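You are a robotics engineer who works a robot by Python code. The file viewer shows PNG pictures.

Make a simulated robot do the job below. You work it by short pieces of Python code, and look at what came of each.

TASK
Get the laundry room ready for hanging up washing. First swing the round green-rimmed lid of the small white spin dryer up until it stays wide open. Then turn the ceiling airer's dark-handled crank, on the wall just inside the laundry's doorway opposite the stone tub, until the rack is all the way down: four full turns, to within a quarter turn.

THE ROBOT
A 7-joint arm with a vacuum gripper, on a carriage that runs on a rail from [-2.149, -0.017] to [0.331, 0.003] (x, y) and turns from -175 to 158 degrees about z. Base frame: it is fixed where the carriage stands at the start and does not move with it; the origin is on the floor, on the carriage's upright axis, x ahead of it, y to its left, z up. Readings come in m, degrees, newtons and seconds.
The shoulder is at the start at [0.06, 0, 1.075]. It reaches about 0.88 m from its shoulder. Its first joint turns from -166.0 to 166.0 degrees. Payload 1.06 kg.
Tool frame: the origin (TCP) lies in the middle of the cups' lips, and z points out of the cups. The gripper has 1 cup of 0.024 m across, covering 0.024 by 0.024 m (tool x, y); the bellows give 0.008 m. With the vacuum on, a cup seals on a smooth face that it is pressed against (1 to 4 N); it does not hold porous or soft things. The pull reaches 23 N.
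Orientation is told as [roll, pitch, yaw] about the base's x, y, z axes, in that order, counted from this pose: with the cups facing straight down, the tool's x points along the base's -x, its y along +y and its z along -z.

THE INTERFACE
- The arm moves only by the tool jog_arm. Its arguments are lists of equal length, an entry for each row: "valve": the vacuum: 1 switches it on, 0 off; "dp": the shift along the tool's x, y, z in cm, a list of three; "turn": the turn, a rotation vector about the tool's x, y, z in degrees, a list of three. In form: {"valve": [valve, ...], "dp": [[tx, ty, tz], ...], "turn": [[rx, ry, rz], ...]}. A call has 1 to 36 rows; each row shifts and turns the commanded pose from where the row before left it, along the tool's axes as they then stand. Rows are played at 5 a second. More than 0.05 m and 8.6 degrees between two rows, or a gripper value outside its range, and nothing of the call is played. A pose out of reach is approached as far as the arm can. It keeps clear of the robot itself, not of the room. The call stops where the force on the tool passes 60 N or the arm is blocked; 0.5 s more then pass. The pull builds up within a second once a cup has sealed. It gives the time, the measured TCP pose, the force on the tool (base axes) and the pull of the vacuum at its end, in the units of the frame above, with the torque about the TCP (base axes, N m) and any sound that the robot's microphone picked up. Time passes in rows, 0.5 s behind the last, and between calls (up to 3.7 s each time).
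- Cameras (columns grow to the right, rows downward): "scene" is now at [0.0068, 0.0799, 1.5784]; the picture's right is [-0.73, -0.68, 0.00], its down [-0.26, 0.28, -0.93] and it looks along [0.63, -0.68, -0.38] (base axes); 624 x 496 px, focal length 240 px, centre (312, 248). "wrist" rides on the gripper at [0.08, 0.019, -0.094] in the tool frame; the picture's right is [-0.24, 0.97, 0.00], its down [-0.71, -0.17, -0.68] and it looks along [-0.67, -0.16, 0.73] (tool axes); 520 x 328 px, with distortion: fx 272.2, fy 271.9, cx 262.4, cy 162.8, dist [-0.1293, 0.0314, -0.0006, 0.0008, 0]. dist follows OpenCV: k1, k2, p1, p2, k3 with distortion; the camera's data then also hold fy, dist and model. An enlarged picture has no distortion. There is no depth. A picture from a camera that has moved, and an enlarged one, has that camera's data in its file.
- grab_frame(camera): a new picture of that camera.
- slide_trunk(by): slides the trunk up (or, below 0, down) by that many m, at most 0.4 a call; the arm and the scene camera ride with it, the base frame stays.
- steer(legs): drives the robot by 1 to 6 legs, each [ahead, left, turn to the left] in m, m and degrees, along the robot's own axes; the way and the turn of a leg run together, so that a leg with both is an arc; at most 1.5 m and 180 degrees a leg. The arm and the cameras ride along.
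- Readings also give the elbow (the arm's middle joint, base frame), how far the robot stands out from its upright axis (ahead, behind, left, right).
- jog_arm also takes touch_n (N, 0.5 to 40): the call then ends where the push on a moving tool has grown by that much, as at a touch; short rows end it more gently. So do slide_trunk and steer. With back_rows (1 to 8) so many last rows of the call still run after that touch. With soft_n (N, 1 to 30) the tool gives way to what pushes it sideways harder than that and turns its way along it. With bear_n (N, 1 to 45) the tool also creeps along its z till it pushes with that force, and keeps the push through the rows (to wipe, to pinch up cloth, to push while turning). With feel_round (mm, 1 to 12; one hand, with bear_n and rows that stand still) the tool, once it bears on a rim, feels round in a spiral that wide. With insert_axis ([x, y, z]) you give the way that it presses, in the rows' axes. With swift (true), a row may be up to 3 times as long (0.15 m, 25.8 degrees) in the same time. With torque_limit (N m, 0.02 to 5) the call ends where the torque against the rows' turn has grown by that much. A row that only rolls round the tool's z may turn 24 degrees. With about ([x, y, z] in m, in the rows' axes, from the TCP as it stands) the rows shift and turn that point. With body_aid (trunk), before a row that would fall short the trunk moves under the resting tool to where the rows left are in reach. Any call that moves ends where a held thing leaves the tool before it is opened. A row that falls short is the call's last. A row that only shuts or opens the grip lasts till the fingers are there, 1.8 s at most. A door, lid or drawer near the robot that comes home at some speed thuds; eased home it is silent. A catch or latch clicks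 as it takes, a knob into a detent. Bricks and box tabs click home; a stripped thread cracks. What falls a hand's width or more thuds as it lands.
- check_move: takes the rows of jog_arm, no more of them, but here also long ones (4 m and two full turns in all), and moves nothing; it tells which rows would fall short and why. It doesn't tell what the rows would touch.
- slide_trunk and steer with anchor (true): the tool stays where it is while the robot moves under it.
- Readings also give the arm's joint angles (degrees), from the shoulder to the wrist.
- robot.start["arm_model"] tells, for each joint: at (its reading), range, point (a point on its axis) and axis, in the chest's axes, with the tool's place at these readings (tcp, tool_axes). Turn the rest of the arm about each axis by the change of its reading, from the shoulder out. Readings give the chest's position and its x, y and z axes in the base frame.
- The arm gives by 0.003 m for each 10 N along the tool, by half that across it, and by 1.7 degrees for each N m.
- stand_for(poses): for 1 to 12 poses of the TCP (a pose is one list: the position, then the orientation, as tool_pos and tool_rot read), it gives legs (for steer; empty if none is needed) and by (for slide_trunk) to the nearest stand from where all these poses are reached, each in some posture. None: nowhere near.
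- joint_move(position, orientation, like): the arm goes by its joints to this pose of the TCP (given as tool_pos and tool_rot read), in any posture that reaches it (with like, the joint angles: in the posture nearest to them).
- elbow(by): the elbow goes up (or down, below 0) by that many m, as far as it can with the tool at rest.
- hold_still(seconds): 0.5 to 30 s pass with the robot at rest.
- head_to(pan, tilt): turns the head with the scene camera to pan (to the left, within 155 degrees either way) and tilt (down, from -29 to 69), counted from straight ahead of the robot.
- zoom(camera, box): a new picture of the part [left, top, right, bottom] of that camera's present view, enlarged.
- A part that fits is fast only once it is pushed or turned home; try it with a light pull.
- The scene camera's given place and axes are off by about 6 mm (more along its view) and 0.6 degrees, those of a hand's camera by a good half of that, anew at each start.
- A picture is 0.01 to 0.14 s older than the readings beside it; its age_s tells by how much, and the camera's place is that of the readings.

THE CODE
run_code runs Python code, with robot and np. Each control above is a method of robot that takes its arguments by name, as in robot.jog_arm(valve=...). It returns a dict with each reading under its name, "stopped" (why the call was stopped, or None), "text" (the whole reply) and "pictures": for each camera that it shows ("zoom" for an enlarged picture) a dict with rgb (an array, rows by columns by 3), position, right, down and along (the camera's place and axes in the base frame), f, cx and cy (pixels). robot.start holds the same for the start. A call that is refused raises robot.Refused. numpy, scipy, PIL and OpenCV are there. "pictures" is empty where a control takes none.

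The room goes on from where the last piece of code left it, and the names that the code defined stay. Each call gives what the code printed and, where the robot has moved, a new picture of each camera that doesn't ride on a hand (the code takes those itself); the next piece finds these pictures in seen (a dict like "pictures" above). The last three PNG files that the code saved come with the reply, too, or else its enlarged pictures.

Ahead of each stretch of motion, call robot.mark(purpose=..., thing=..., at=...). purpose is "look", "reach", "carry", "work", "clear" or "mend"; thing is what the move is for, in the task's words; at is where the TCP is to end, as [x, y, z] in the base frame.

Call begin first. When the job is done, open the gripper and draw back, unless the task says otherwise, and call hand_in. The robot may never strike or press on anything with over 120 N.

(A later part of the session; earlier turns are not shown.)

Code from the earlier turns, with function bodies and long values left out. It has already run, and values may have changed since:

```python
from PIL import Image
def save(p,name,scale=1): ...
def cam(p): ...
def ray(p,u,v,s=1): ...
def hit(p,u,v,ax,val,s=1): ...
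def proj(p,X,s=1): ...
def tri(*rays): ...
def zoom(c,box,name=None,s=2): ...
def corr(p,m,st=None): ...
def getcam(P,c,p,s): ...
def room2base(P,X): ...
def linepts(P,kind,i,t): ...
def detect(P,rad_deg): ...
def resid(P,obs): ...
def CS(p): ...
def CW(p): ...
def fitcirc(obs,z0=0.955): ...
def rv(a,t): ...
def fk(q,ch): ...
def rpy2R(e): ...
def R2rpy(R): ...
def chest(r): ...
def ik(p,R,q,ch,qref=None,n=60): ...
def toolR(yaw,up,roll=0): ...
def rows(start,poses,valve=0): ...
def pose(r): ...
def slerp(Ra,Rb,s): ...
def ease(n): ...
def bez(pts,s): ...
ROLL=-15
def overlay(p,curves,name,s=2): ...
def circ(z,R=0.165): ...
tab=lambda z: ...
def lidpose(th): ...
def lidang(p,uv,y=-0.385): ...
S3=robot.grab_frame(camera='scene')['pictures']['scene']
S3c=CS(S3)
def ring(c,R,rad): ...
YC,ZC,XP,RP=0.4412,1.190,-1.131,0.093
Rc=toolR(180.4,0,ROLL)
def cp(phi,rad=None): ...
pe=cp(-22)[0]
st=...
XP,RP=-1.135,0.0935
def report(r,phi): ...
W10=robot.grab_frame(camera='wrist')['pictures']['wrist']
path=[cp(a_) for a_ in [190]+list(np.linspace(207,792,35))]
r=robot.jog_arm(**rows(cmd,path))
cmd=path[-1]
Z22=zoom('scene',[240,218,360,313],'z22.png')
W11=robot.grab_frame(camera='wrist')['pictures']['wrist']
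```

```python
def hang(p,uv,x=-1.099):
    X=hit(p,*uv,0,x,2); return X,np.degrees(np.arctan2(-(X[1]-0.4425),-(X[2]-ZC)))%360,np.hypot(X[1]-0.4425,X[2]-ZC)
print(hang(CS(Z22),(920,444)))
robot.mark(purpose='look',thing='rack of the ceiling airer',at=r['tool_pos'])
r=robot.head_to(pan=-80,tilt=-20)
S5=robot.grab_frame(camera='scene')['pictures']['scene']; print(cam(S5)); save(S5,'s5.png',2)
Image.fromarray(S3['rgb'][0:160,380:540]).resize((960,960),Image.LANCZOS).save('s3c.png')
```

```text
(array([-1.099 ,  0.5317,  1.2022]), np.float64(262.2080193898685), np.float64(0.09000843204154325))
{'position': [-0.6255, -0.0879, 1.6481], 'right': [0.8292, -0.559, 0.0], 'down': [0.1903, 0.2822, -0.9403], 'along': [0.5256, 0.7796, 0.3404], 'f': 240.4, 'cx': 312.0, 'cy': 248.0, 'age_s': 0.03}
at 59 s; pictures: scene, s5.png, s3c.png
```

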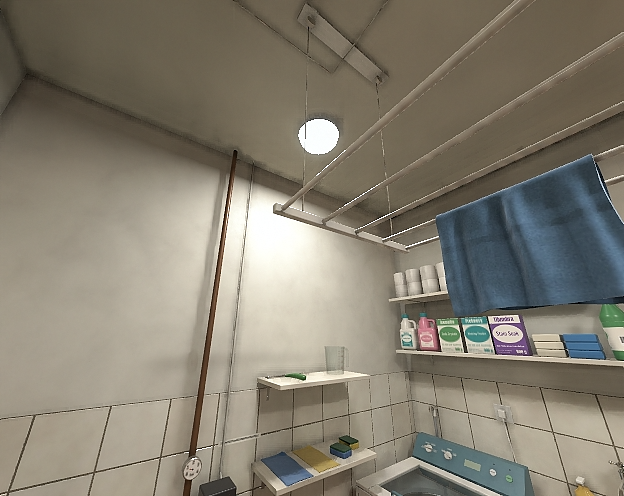

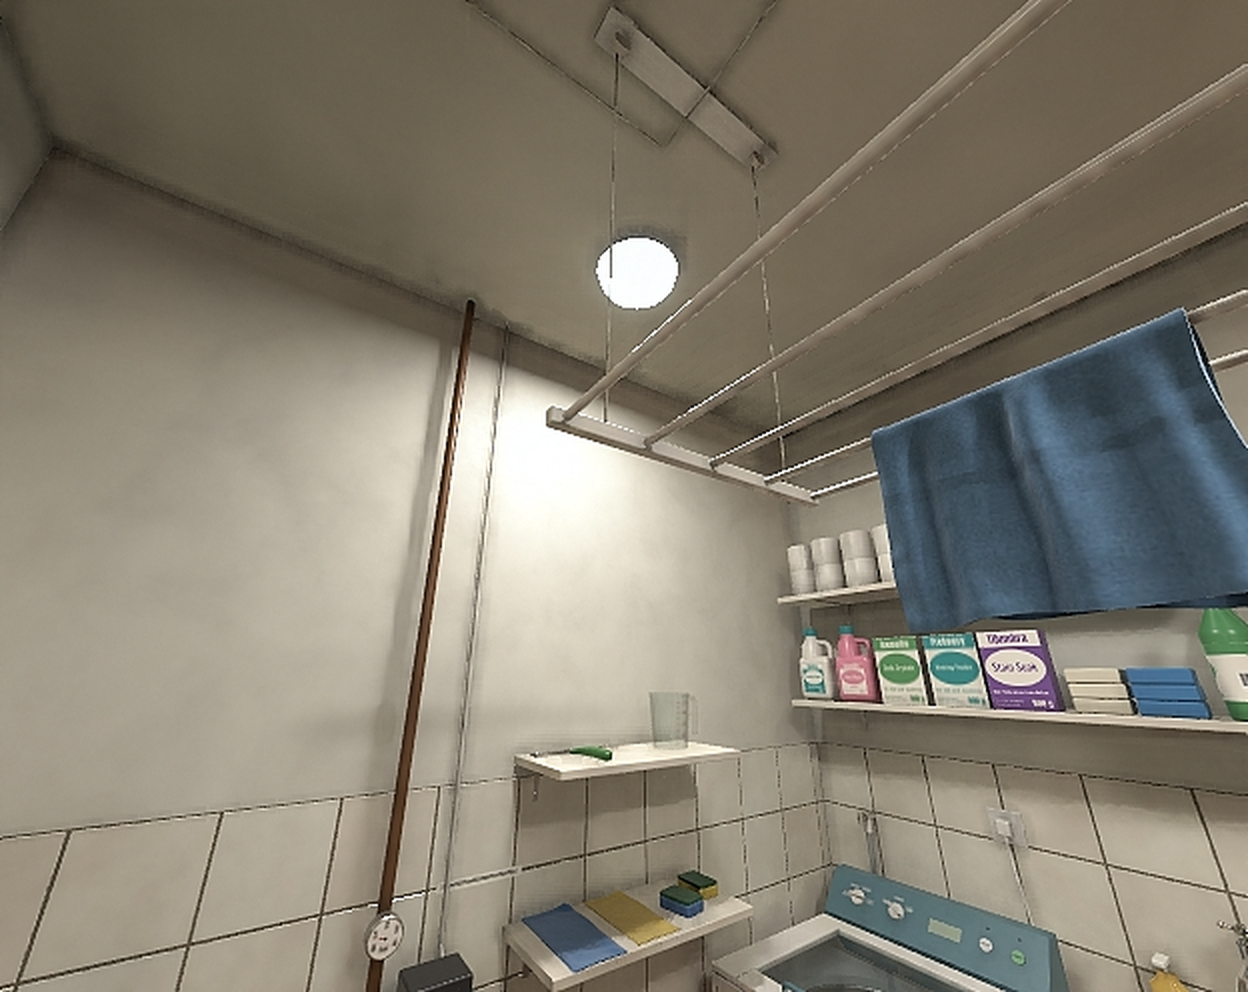

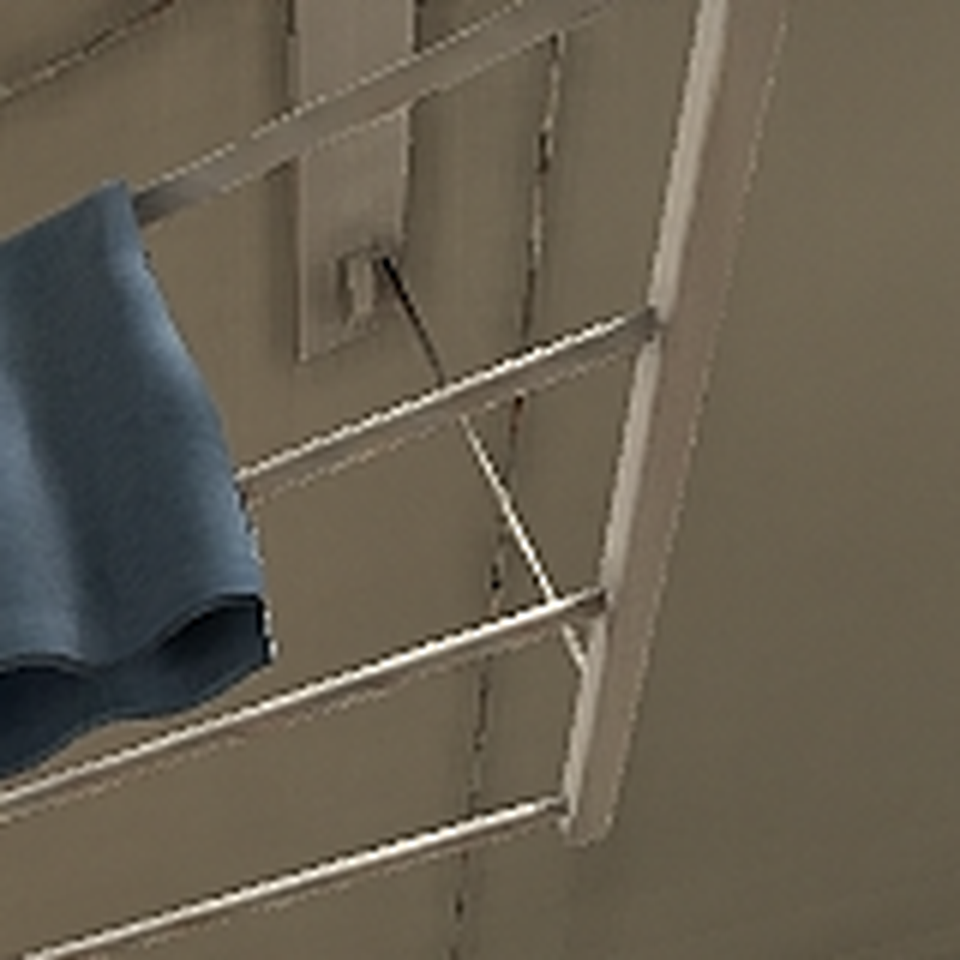

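```python
S5c=CS(S5)
RODS=[]
for (u,v),(u2,v2) in [((565,803),(569,414)),((603,600),(649,443)),((657,322),(714,463))]:
    o1,d1=ray(S3c,380+u/6,v/6); o2,d2=ray(S5c,u2,v2,2)
    t=np.linalg.solve(np.stack([d1[:2],-d2[:2]],1),(o2-o1)[:2]); print(o1+t[0]*d1,o2+t[1]*d2); RODS.append(o1+t[0]*d1)
Z23=zoom('scene',[262,190,322,238],'z23.png')
```

```text
[-0.3967  0.3672  2.2959] [-0.3967  0.3672  1.937 ]
[-0.2762  0.3675  2.2928] [-0.2762  0.3675  1.9328]
[-0.1557  0.3686  2.2902] [-0.1557  0.3686  1.9351]
at 59 s; pictures: z23.png
```

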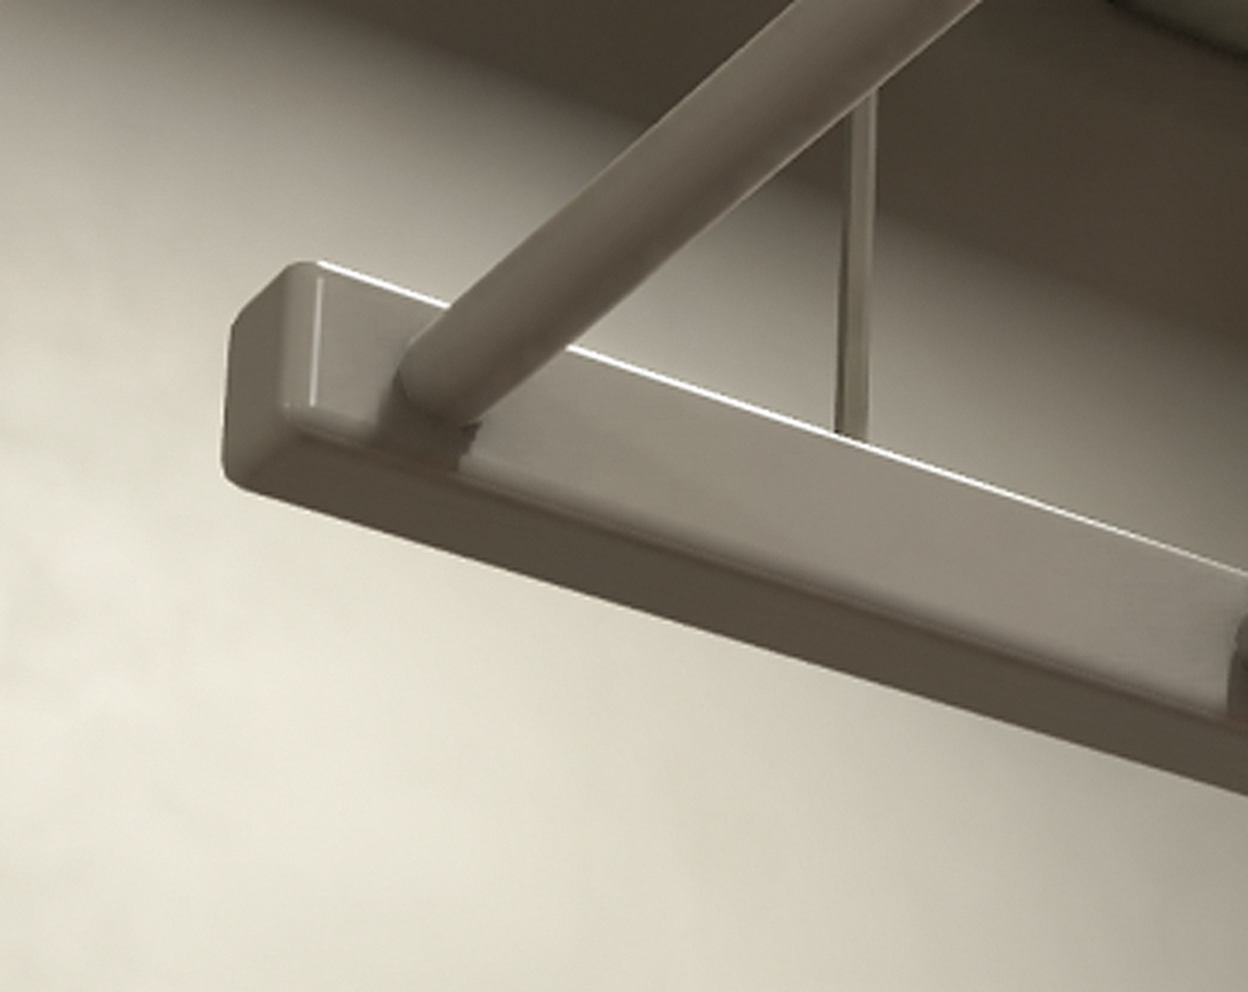

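```python
RP=0.0985
robot.mark(purpose='mend',thing='crank of the ceiling airer',at=cp(606)[0].tolist())
path=[cp(a_,rad) for a_,rad in [(446,.09),(472,.084),(502,.08),(532,.083),(558,.091),(580,.097),(595,RP),(604,RP)]]
r=robot.jog_arm(**rows(cmd,path)); cmd=path[-1]; report(r,604)
robot.mark(purpose='work',thing='crank of the ceiling airer',at=cp(1430)[0].tolist())
path=[cp(a_) for a_ in [612,622,634,646,658,670,682,694,706,717,725,729]]
r=robot.jog_arm(**rows(cmd,path)); print(r['text']); cmd=path[-1]; report(r,729)
W12=robot.grab_frame(camera='wrist')['pictures']['wrist']; save(W12,'w12.png',2)
S6=robot.grab_frame(camera='scene')['pictures']['scene']; save(S6,'s6.png',2)
```

```text
stopped None phi 604 meas 605.8 R 0.0987 err [ 0.0024  0.0016 -0.0028] Ft,Fr,Fx 0.5 0.8 0.4
time: 64.0
tool_pos: [-1.1329, 0.4271, 1.0916]
tool_rot: [-90.2, -75.2, -89.4]
ft_force: [0.7, 2.1, -0.7]
wrist_torque: [0.02, 0.0, -0.01]
pull: 0.0
joint angles: [42.2, 43.5, 41.8, 102.3, -75.2, -47.8, 12.8]
elbow: [-0.6935, 0.2836, 1.2962]
joints allow a turn about the tool's z of: [160.0, -190.0]
trunk travel left (down, up): [-0.482, 0.108]
robot x, y, heading: [-0.61, -0.0038, 135.8]
stands out: [1.335, 0.906, 1.312, 0.892]
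chest position: [-0.6081, -0.0034, 1.0742]
chest axes: [[-0.7194, 0.6945, 0.0], [-0.6945, -0.7194, 0.0001], [0.0, 0.0001, 1.0]]
head pan, tilt: [-80.0, -19.9]
stopped None phi 729 meas 728.2 R 0.0994 err [ 0.0021  0.0013 -0.0011] Ft,Fr,Fx -2.2 -0.1 0.7
at 64 s; pictures: scene, w12.png, s6.png
```

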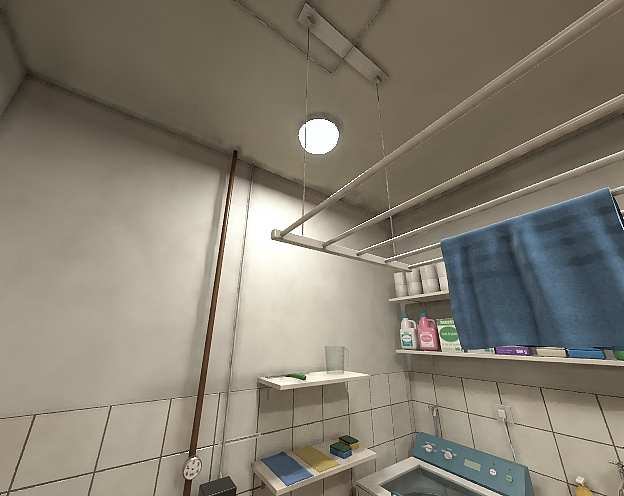

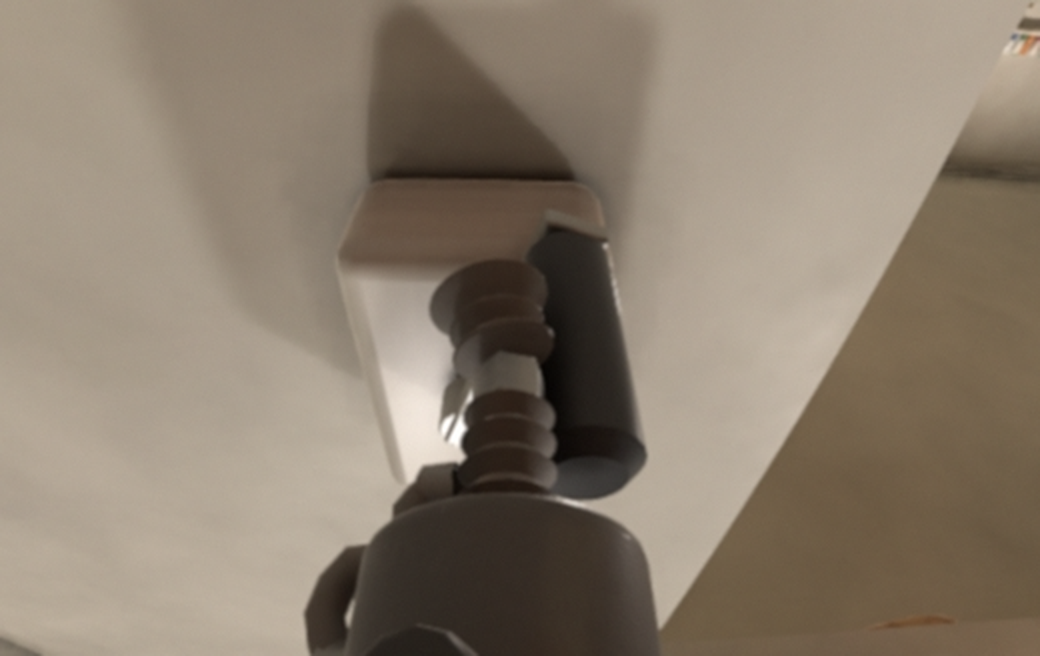

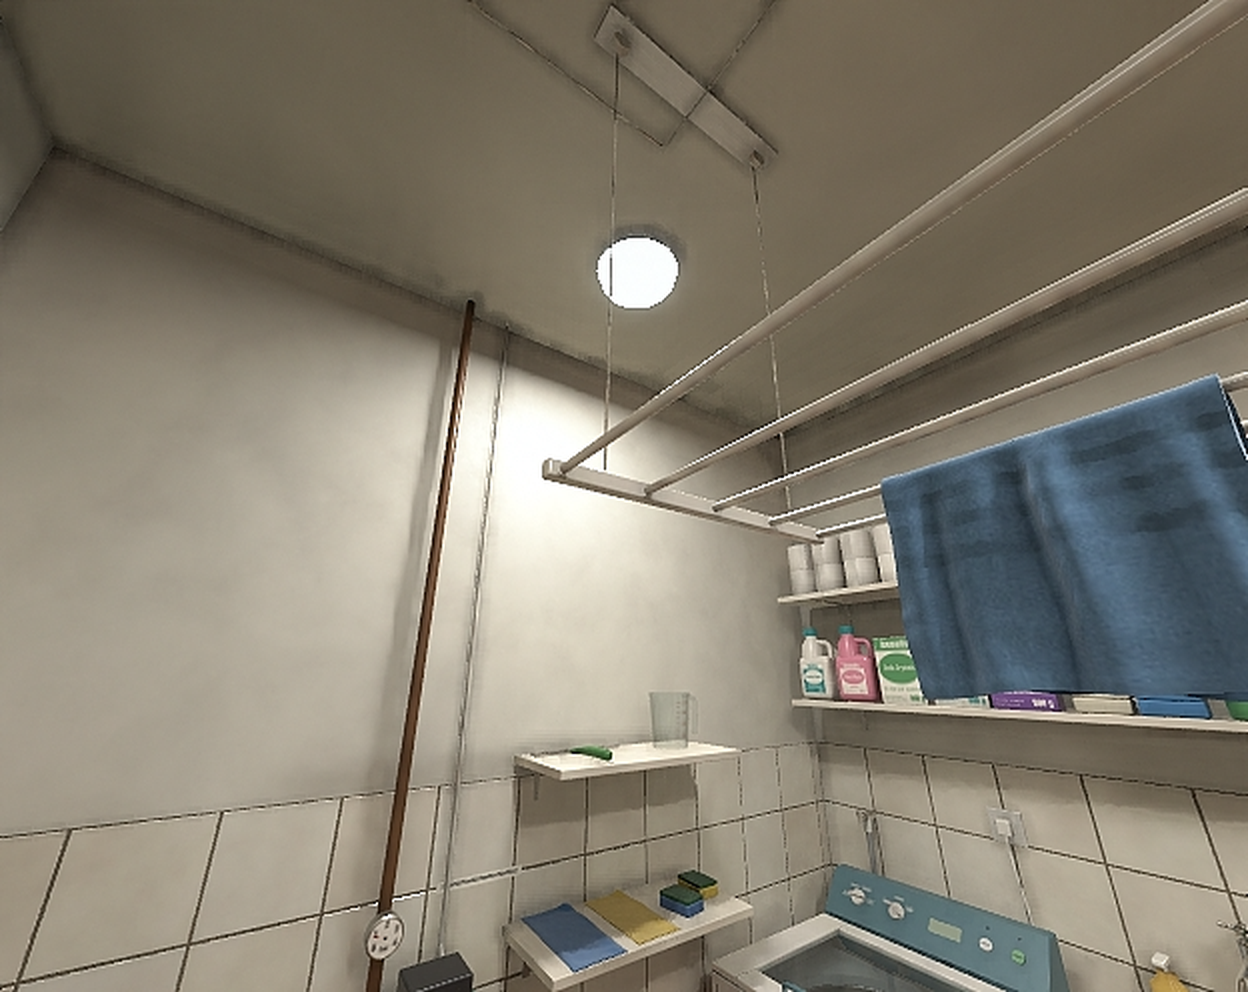

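```python
def rackz(p,uv,i=0,s=2):
    o,d=ray(CS(p),*uv,s); t=((RODS[i]-o)[:2]@d[:2])/(d[:2]@d[:2]); return (o+t*d)
print(rackz(S6,(565,469)),rackz(S6,(649,491),1),hang(CW(W12),(597,477)))
ZC0=1.190; ZC=1.191; RP=0.0977
path=[cp(a_) for a_ in [736]+list(np.linspace(747,1066,27))+[1075,1080]]
r=robot.jog_arm(**rows(cmd,path)); print(r['text']); cmd=path[-1]; report(r,1080)
W13=robot.grab_frame(camera='wrist')['pictures']['wrist']; save(W13,'w13.png',2)
S7=robot.grab_frame(camera='scene')['pictures']['scene']; save(S7,'s7.png',2)
```

```text
[-0.3982  0.3679  1.8641] [-0.2771  0.3682  1.8636] (array([-1.099 ,  0.4116,  1.1011]), np.float64(19.15028995530904), np.float64(0.09405845312476771))
time: 70.3
tool_pos: [-1.133, 0.4456, 1.0934]
tool_rot: [-90.7, -75.3, -89.2]
ft_force: [-0.5, 7.4, 3.9]
wrist_torque: [-0.07, 0.01, 0.0]
pull: 0.1
joint angles: [48.0, 49.1, 50.1, 99.0, -82.2, -41.9, 14.2]
elbow: [-0.6689, 0.3033, 1.2748]
joints allow a turn about the tool's z of: [160.0, -190.0]
trunk travel left (down, up): [-0.482, 0.108]
robot x, y, heading: [-0.61, -0.0038, 135.8]
stands out: [1.334, 0.906, 1.313, 0.892]
chest position: [-0.6085, -0.0051, 1.0762]
chest axes: [[-0.7191, 0.6949, -0.0003], [-0.6949, -0.7191, 0.0006], [0.0002, 0.0006, 1.0]]
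head pan, tilt: [-80.0, -19.9]
stopped None phi 1080 meas 1077.4 R 0.0977 err [0.002  0.0044 0.0001] Ft,Fr,Fx -6.7 -5.1 -0.5
at 70 s; pictures: scene, w13.png, s7.png
```

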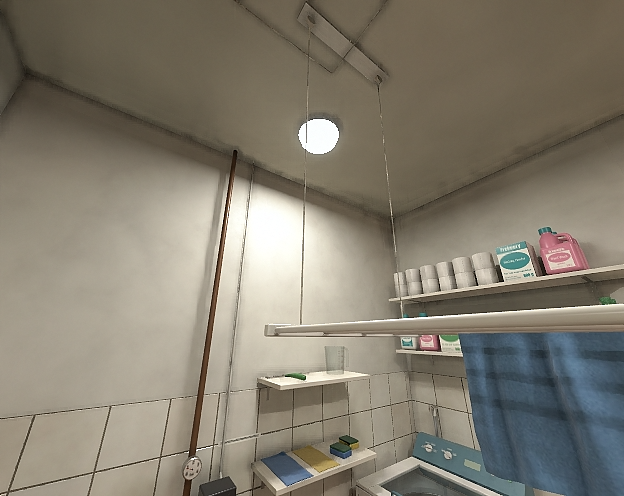

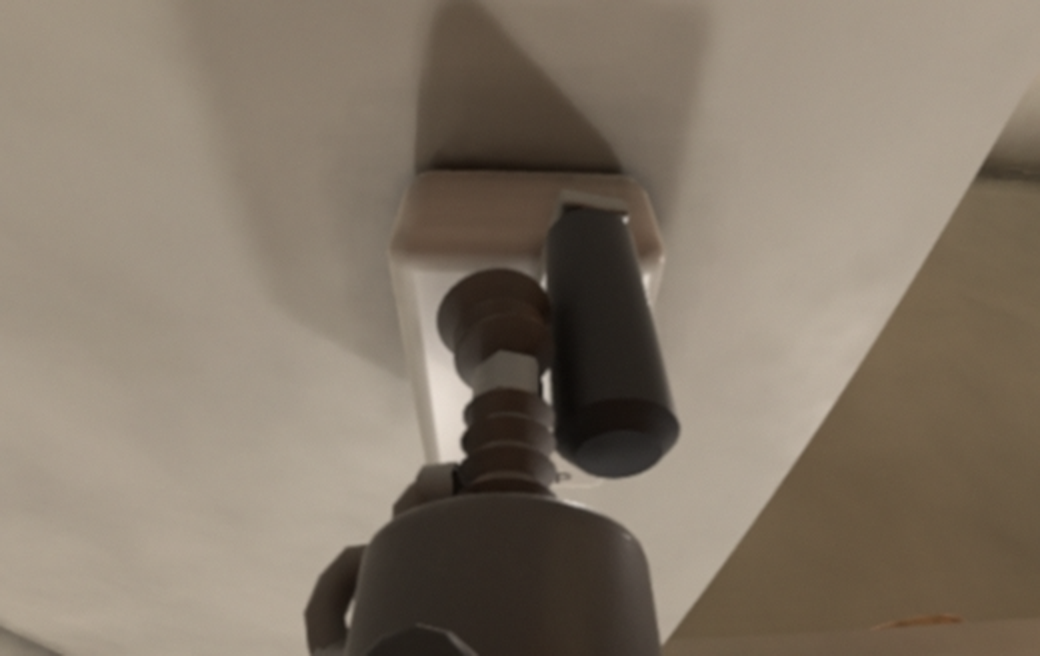

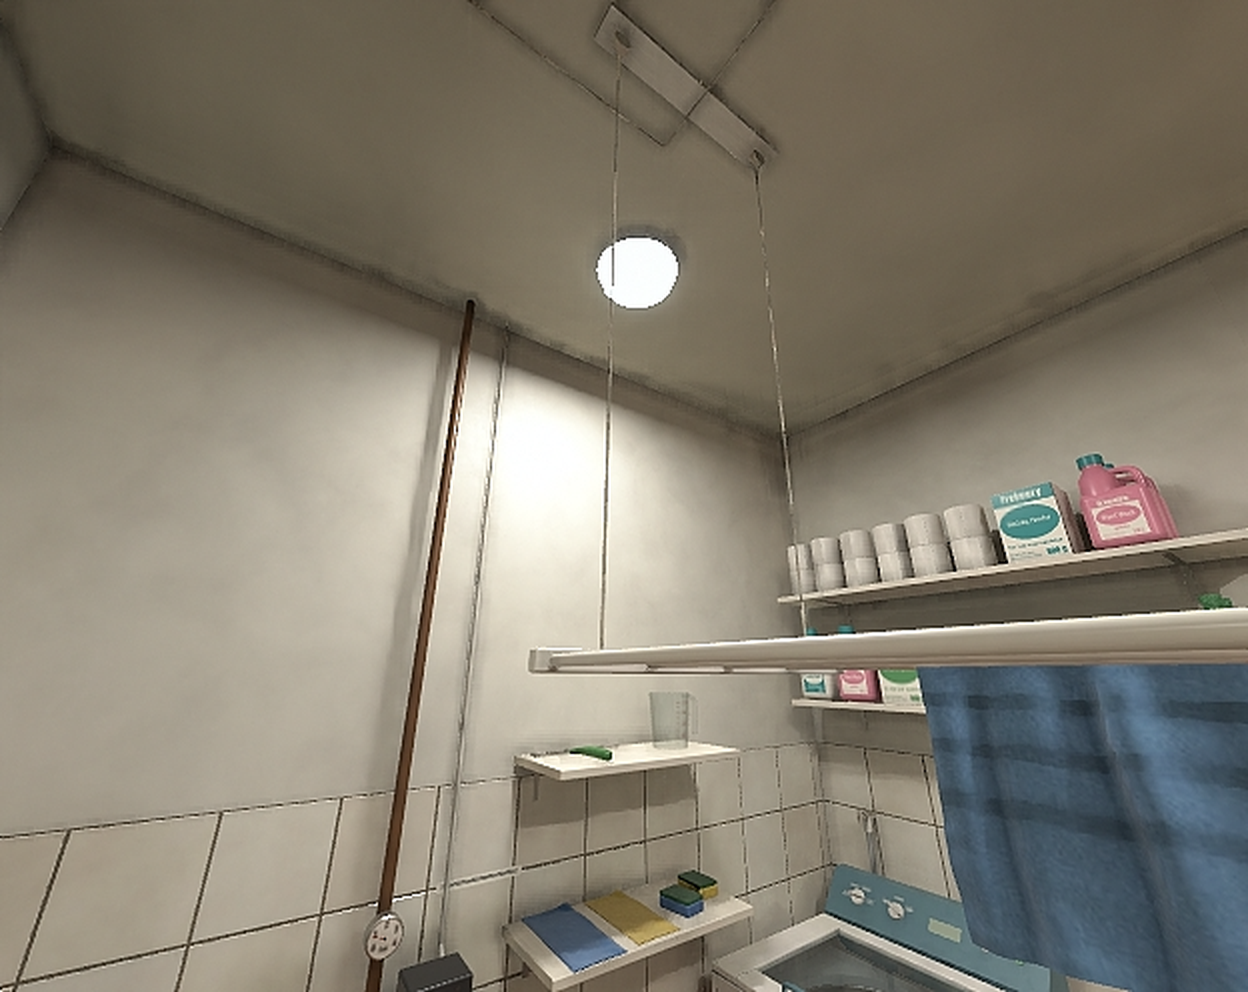

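```python
print(rackz(S7,(555,659)),hang(CW(W13),(620,453)))
robot.mark(purpose='look',thing='rack of the ceiling airer',at=r['tool_pos'])
r=robot.head_to(pan=-110,tilt=28); report(r,1080)
S8=robot.grab_frame(camera='scene')['pictures']['scene']; save(S8,'s8.png',2); print(cam(S8))
```

```text
[-0.3986  0.3681  1.6578] (array([-1.099 ,  0.4281,  1.0974]), np.float64(8.773606392664897), np.float64(0.09469698427312846))
stopped None phi 1080 meas 1077.5 R 0.0977 err [0.0019 0.0042 0.0001] Ft,Fr,Fx -7.5 -5.2 -0.3
{'position': [-0.5842, -0.1126, 1.5691], 'right': [0.4379, -0.899, 0.0004], 'down': [-0.4226, -0.2063, -0.8825], 'along': [0.7935, 0.3862, -0.4703], 'f': 240.4, 'cx': 312.0, 'cy': 248.0, 'age_s': 0.041}
at 72 s; pictures: scene, s8.png
```

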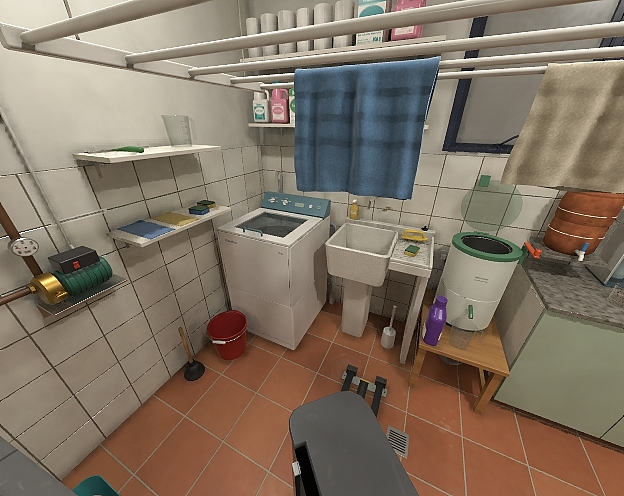

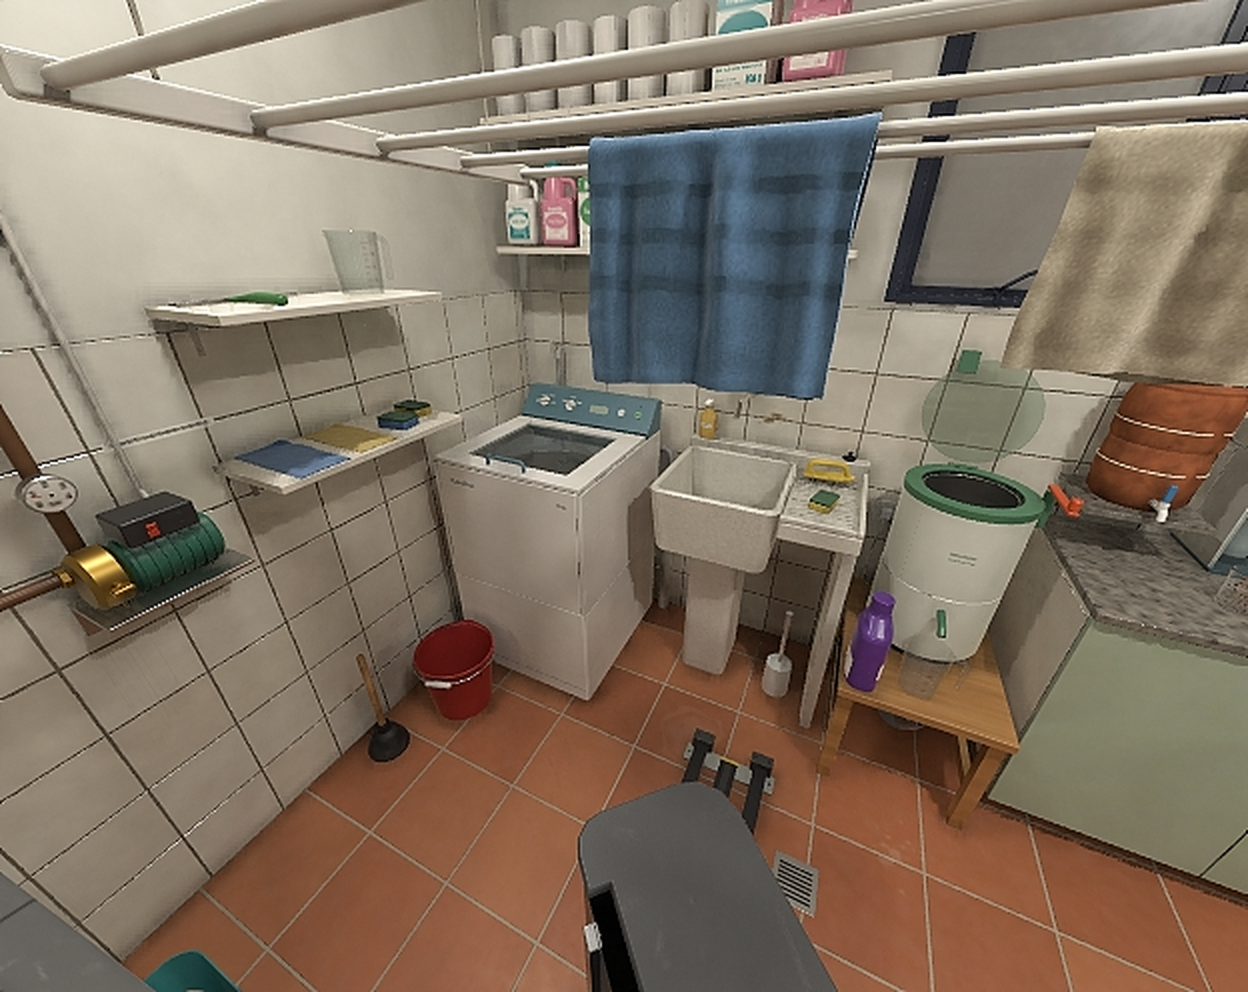

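```python
RP=0.098
robot.mark(purpose='work',thing='crank of the ceiling airer',at=cp(1434)[0].tolist())
path=[cp(a_) for a_ in [1087]+list(np.linspace(1098,1406,26))+[1415,1420]]
r=robot.jog_arm(**rows(cmd,path)); cmd=path[-1]; report(r,1420)
if r['stopped'] is None:
    path=[cp(a_) for a_ in (1422.8,1425.6,1428.4,1431,1433,1435)]
    r=robot.jog_arm(**rows(cmd,path),touch_n=14); cmd=path[-1]; report(r,1435)
print(r['text'])
W14=robot.grab_frame(camera='wrist')['pictures']['wrist']; save(W14,'w14.png',2)
S9=robot.grab_frame(camera='scene')['pictures']['scene']; save(S9,'s9.png',2)
```

```text
stopped None phi 1420 meas 1418.5 R 0.0982 err [0.0012 0.0025 0.0007] Ft,Fr,Fx -5.8 -1.6 0.2
stopped stopped in row 6: the force on the tool changed by as much as was asked; the commanded pose now lies on the row's line, as far along as the tool got phi 1435 meas 1428.6 R 0.0988 err [0.0008 0.0111 0.0008] Ft,Fr,Fx -4.3 -1.9 -0.2
time: 80.0
tool_pos: [-1.1342, 0.4608, 1.0942]
tool_rot: [-90.4, -75.2, -89.3]
ft_force: [-0.2, 4.3, 1.9]
wrist_torque: [-0.04, 0.01, 0.06]
pull: 0.1
joint angles: [52.9, 56.7, 59.4, 95.4, -92.7, -34.5, 17.8]
elbow: [-0.647, 0.3252, 1.2399]
joints allow a turn about the tool's z of: [150.0, -190.0]
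trunk travel left (down, up): [-0.482, 0.108]
robot x, y, heading: [-0.6099, -0.0038, 135.8]
stands out: [1.335, 0.906, 1.312, 0.892]
chest position: [-0.6089, -0.006, 1.0742]
chest axes: [[-0.7196, 0.6944, -0.0001], [-0.6944, -0.7196, 0.0002], [0.0001, 0.0002, 1.0]]
head pan, tilt: [-110.0, 28.0]
stopped in row 6: the force on the tool changed by as much as was asked; the commanded pose now lies on the row's line, as far along as the tool got
at 80 s; pictures: scene, w14.png, s9.png
```

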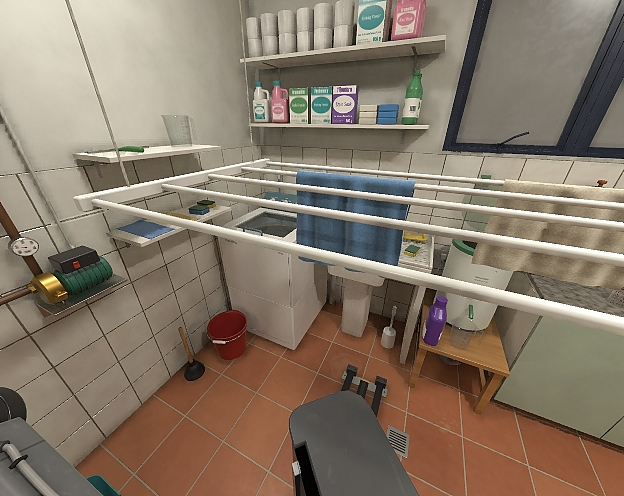

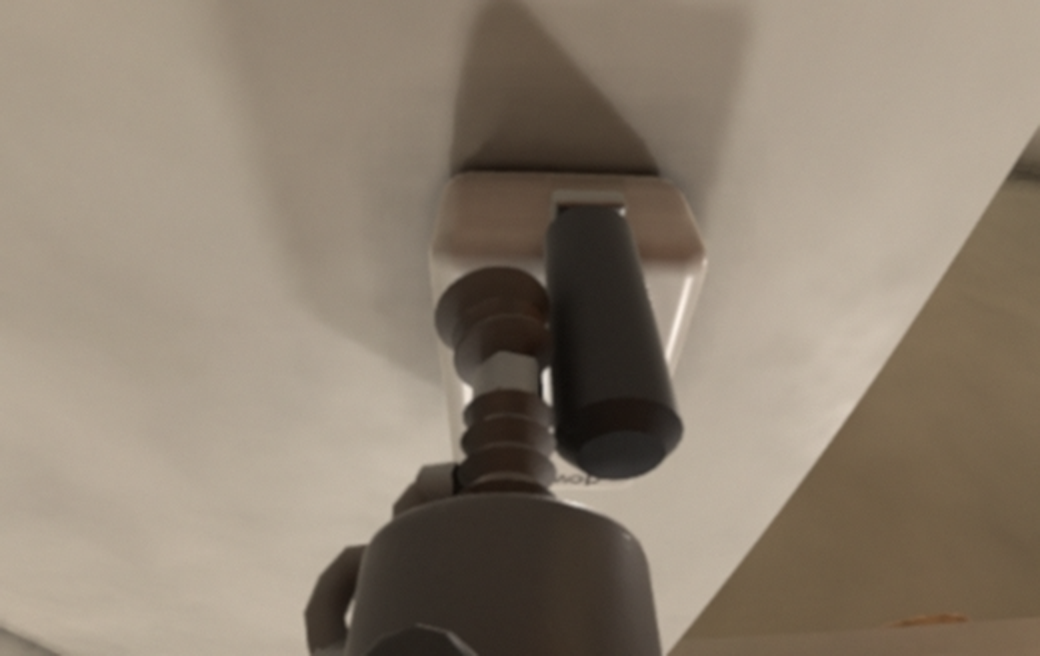

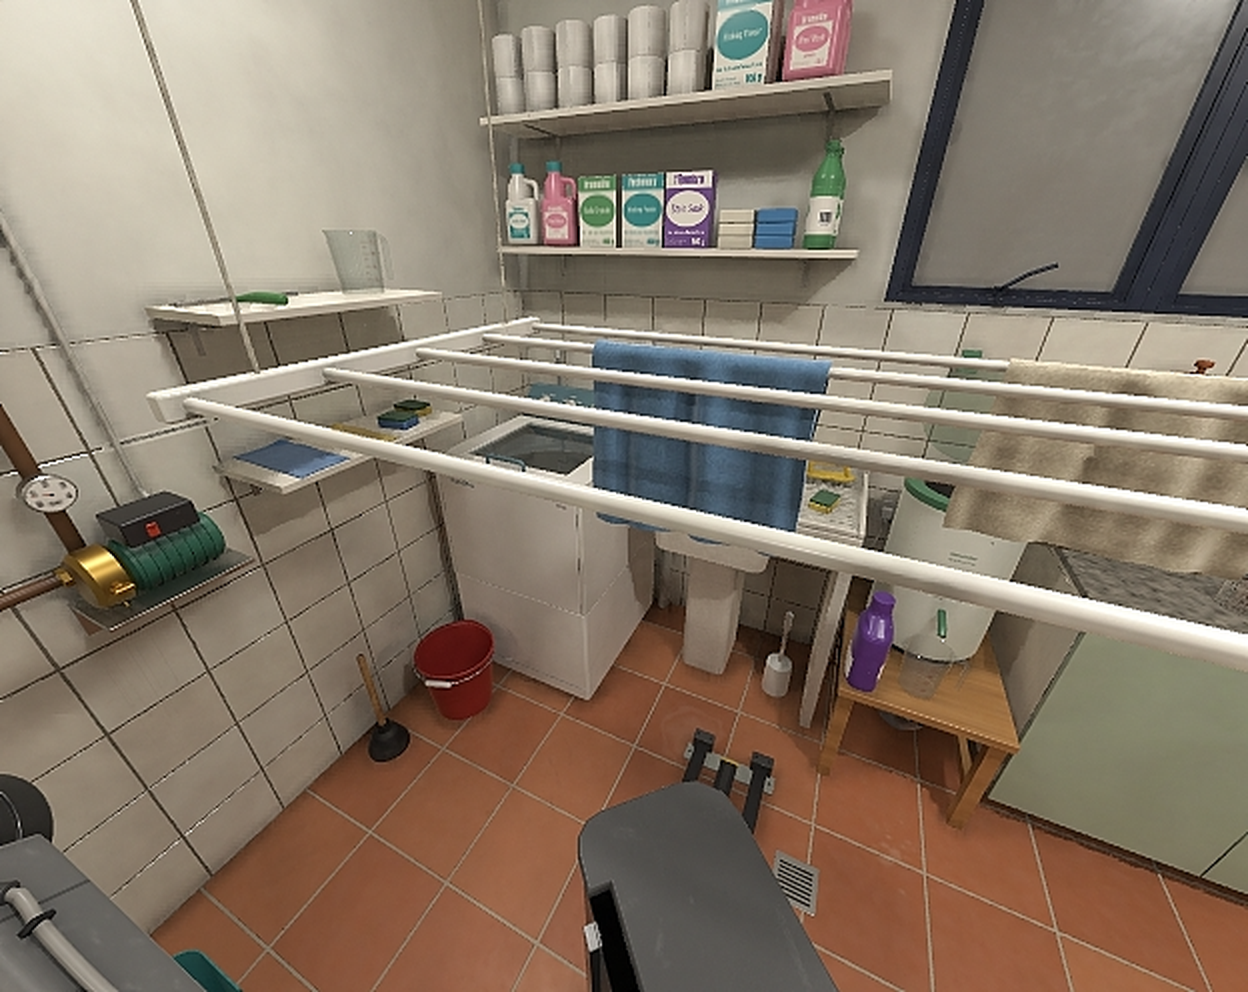

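```python
z=rackz(S9,(190,404)); print(z,'turns by rack',(2.2959-z[2])/((1.937-1.6578)/((1088.8-622.2)/360)))
st=pose(r); pe=np.array([-0.99,0.475,1.105])
path=[(bez([st[0],st[0]+[0.004,0.028,0],[-1.08,0.48,1.098],pe],s),st[1]) for s in (0.1,0.25,0.45,0.65,0.82,0.94,1)]
q=np.array(r['joint angles']); ch=chest(r)
for p,R in path: q,e=ik(p,R,q,ch)
print('elbow',fk(q,ch)[2][3])
robot.mark(purpose='clear',thing='crank of the ceiling airer',at=pe.tolist())
r=robot.jog_arm(**rows(st,path)); print(r['text'])
W15=robot.grab_frame(camera='wrist')['pictures']['wrist']; save(W15,'w15.png',2)
S10=robot.grab_frame(camera='scene')['pictures']['scene']; save(S10,'s10.png',2)
Z24=zoom('scene',[400,160,600,360],'z24.png')
```

```text
[-0.4001  0.3685  1.4502] turns by rack 3.9260423352494502
elbow [-0.5648  0.2799  1.2838]
time: 81.8
tool_pos: [-0.9881, 0.4738, 1.1062]
tool_rot: [-90.2, -75.1, -89.4]
ft_force: [0.2, 0.1, -0.6]
wrist_torque: [0.01, -0.02, 0.02]
pull: 0.1
joint angles: [72.7, 47.1, 57.8, 107.6, -100.8, -48.6, 24.7]
elbow: [-0.5654, 0.2816, 1.285]
joints allow a turn about the tool's z of: [140.0, -230.0]
trunk travel left (down, up): [-0.482, 0.108]
robot x, y, heading: [-0.61, -0.0038, 135.8]
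stands out: [1.335, 0.906, 1.313, 0.892]
chest position: [-0.6089, -0.0062, 1.0743]
chest axes: [[-0.7192, 0.6948, 0.0001], [-0.6948, -0.7192, 0.0001], [0.0001, 0.0, 1.0]]
head pan, tilt: [-110.0, 28.0]
at 82 s; pictures: scene, w15.png, s10.png, z24.png
```

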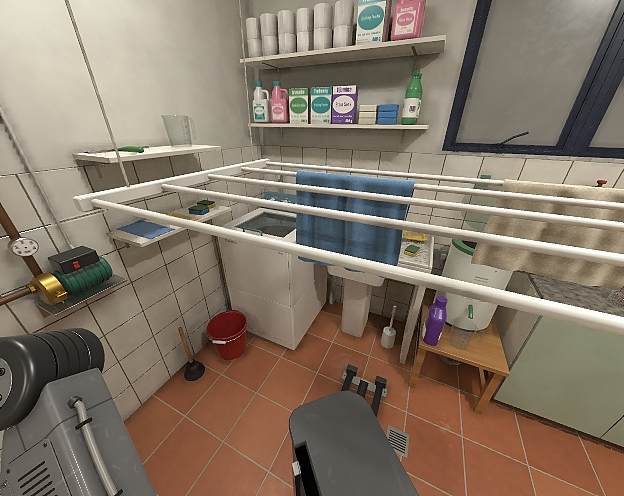

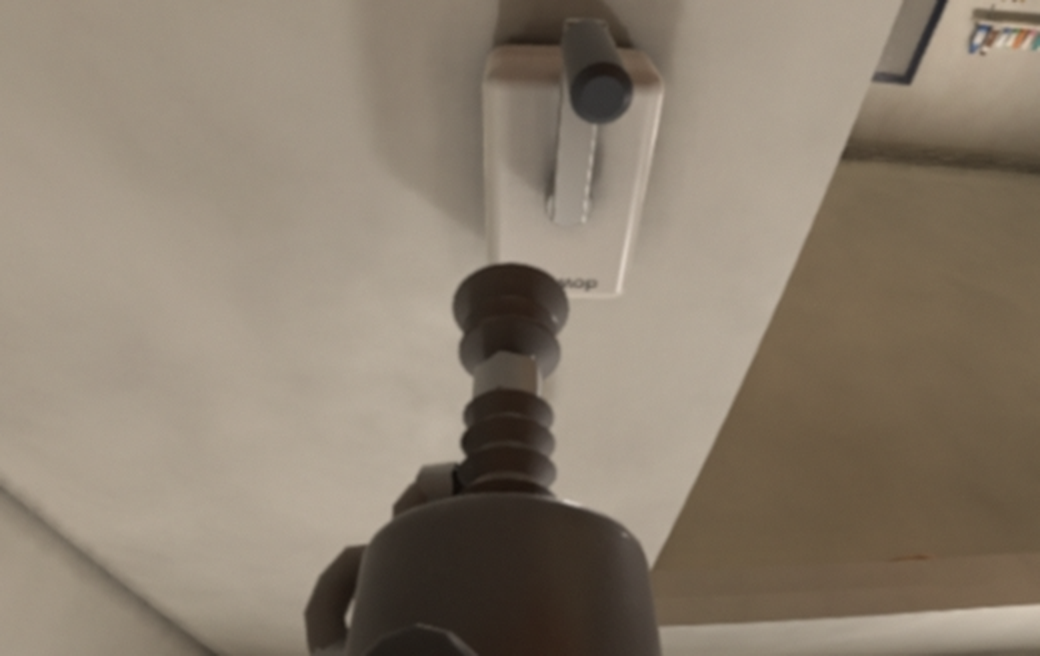

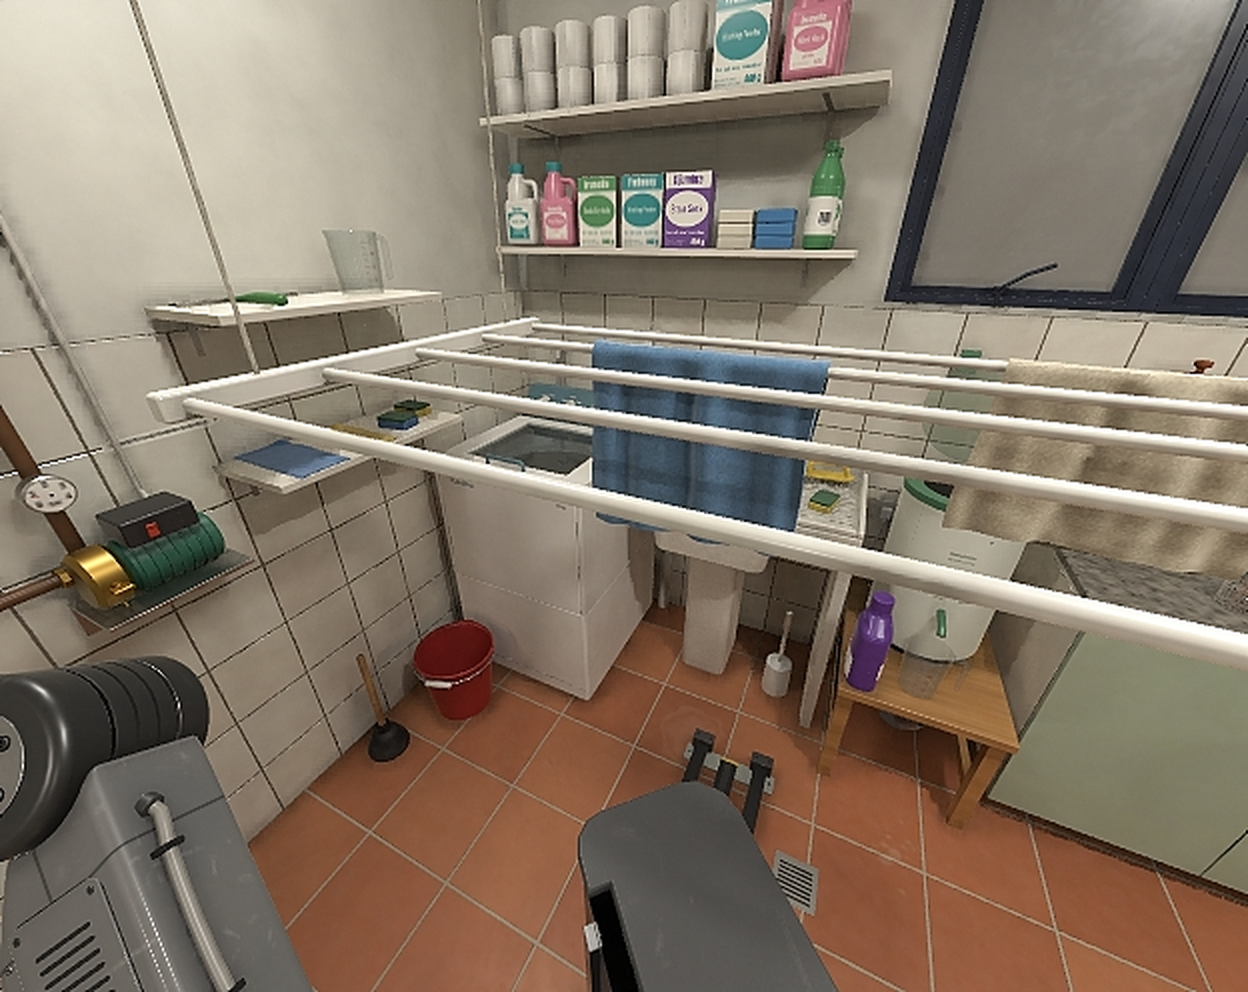

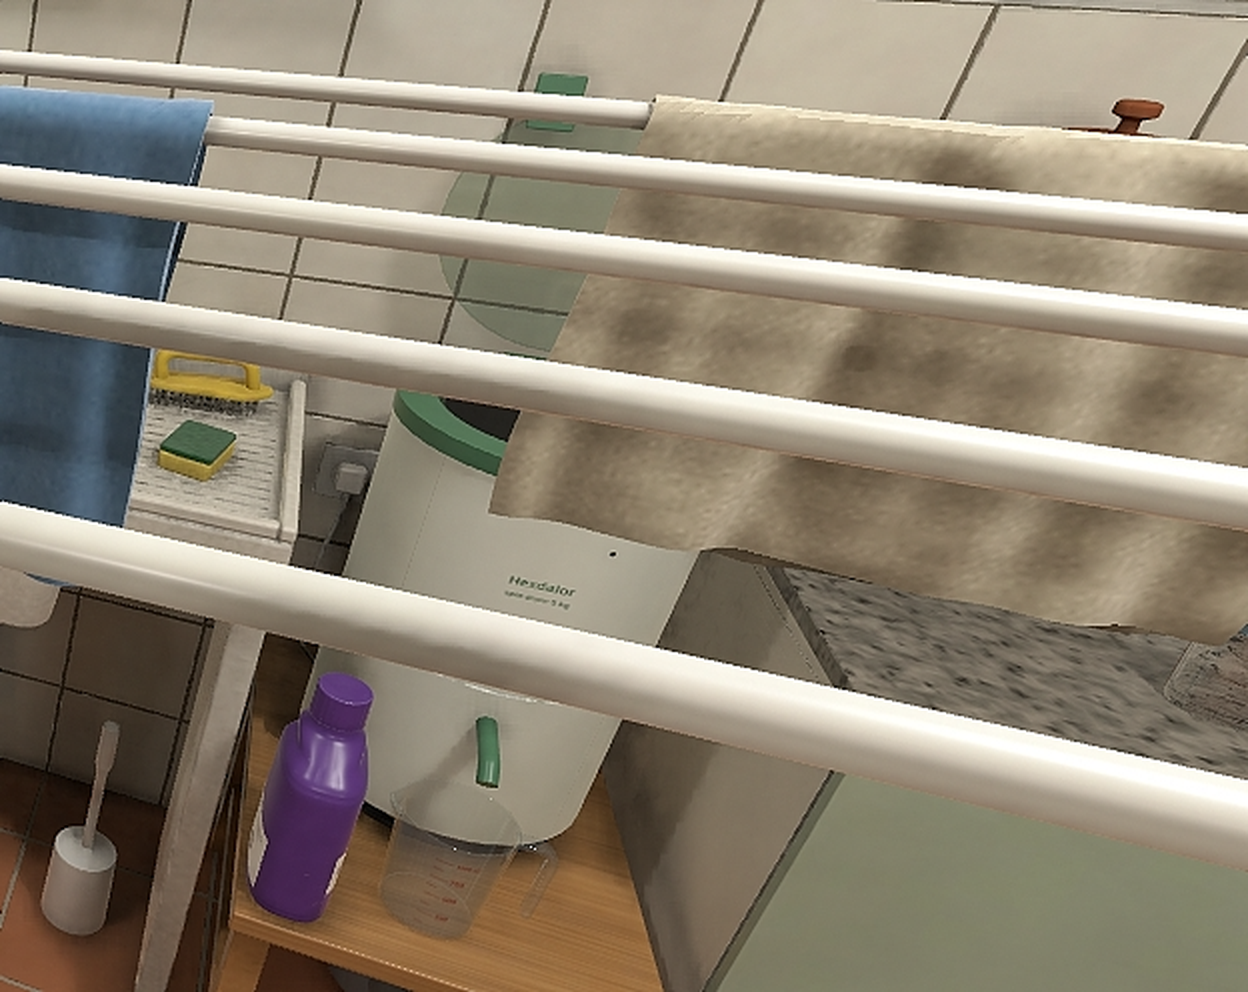

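Request:
hand_in()

```text
Handed in.
```

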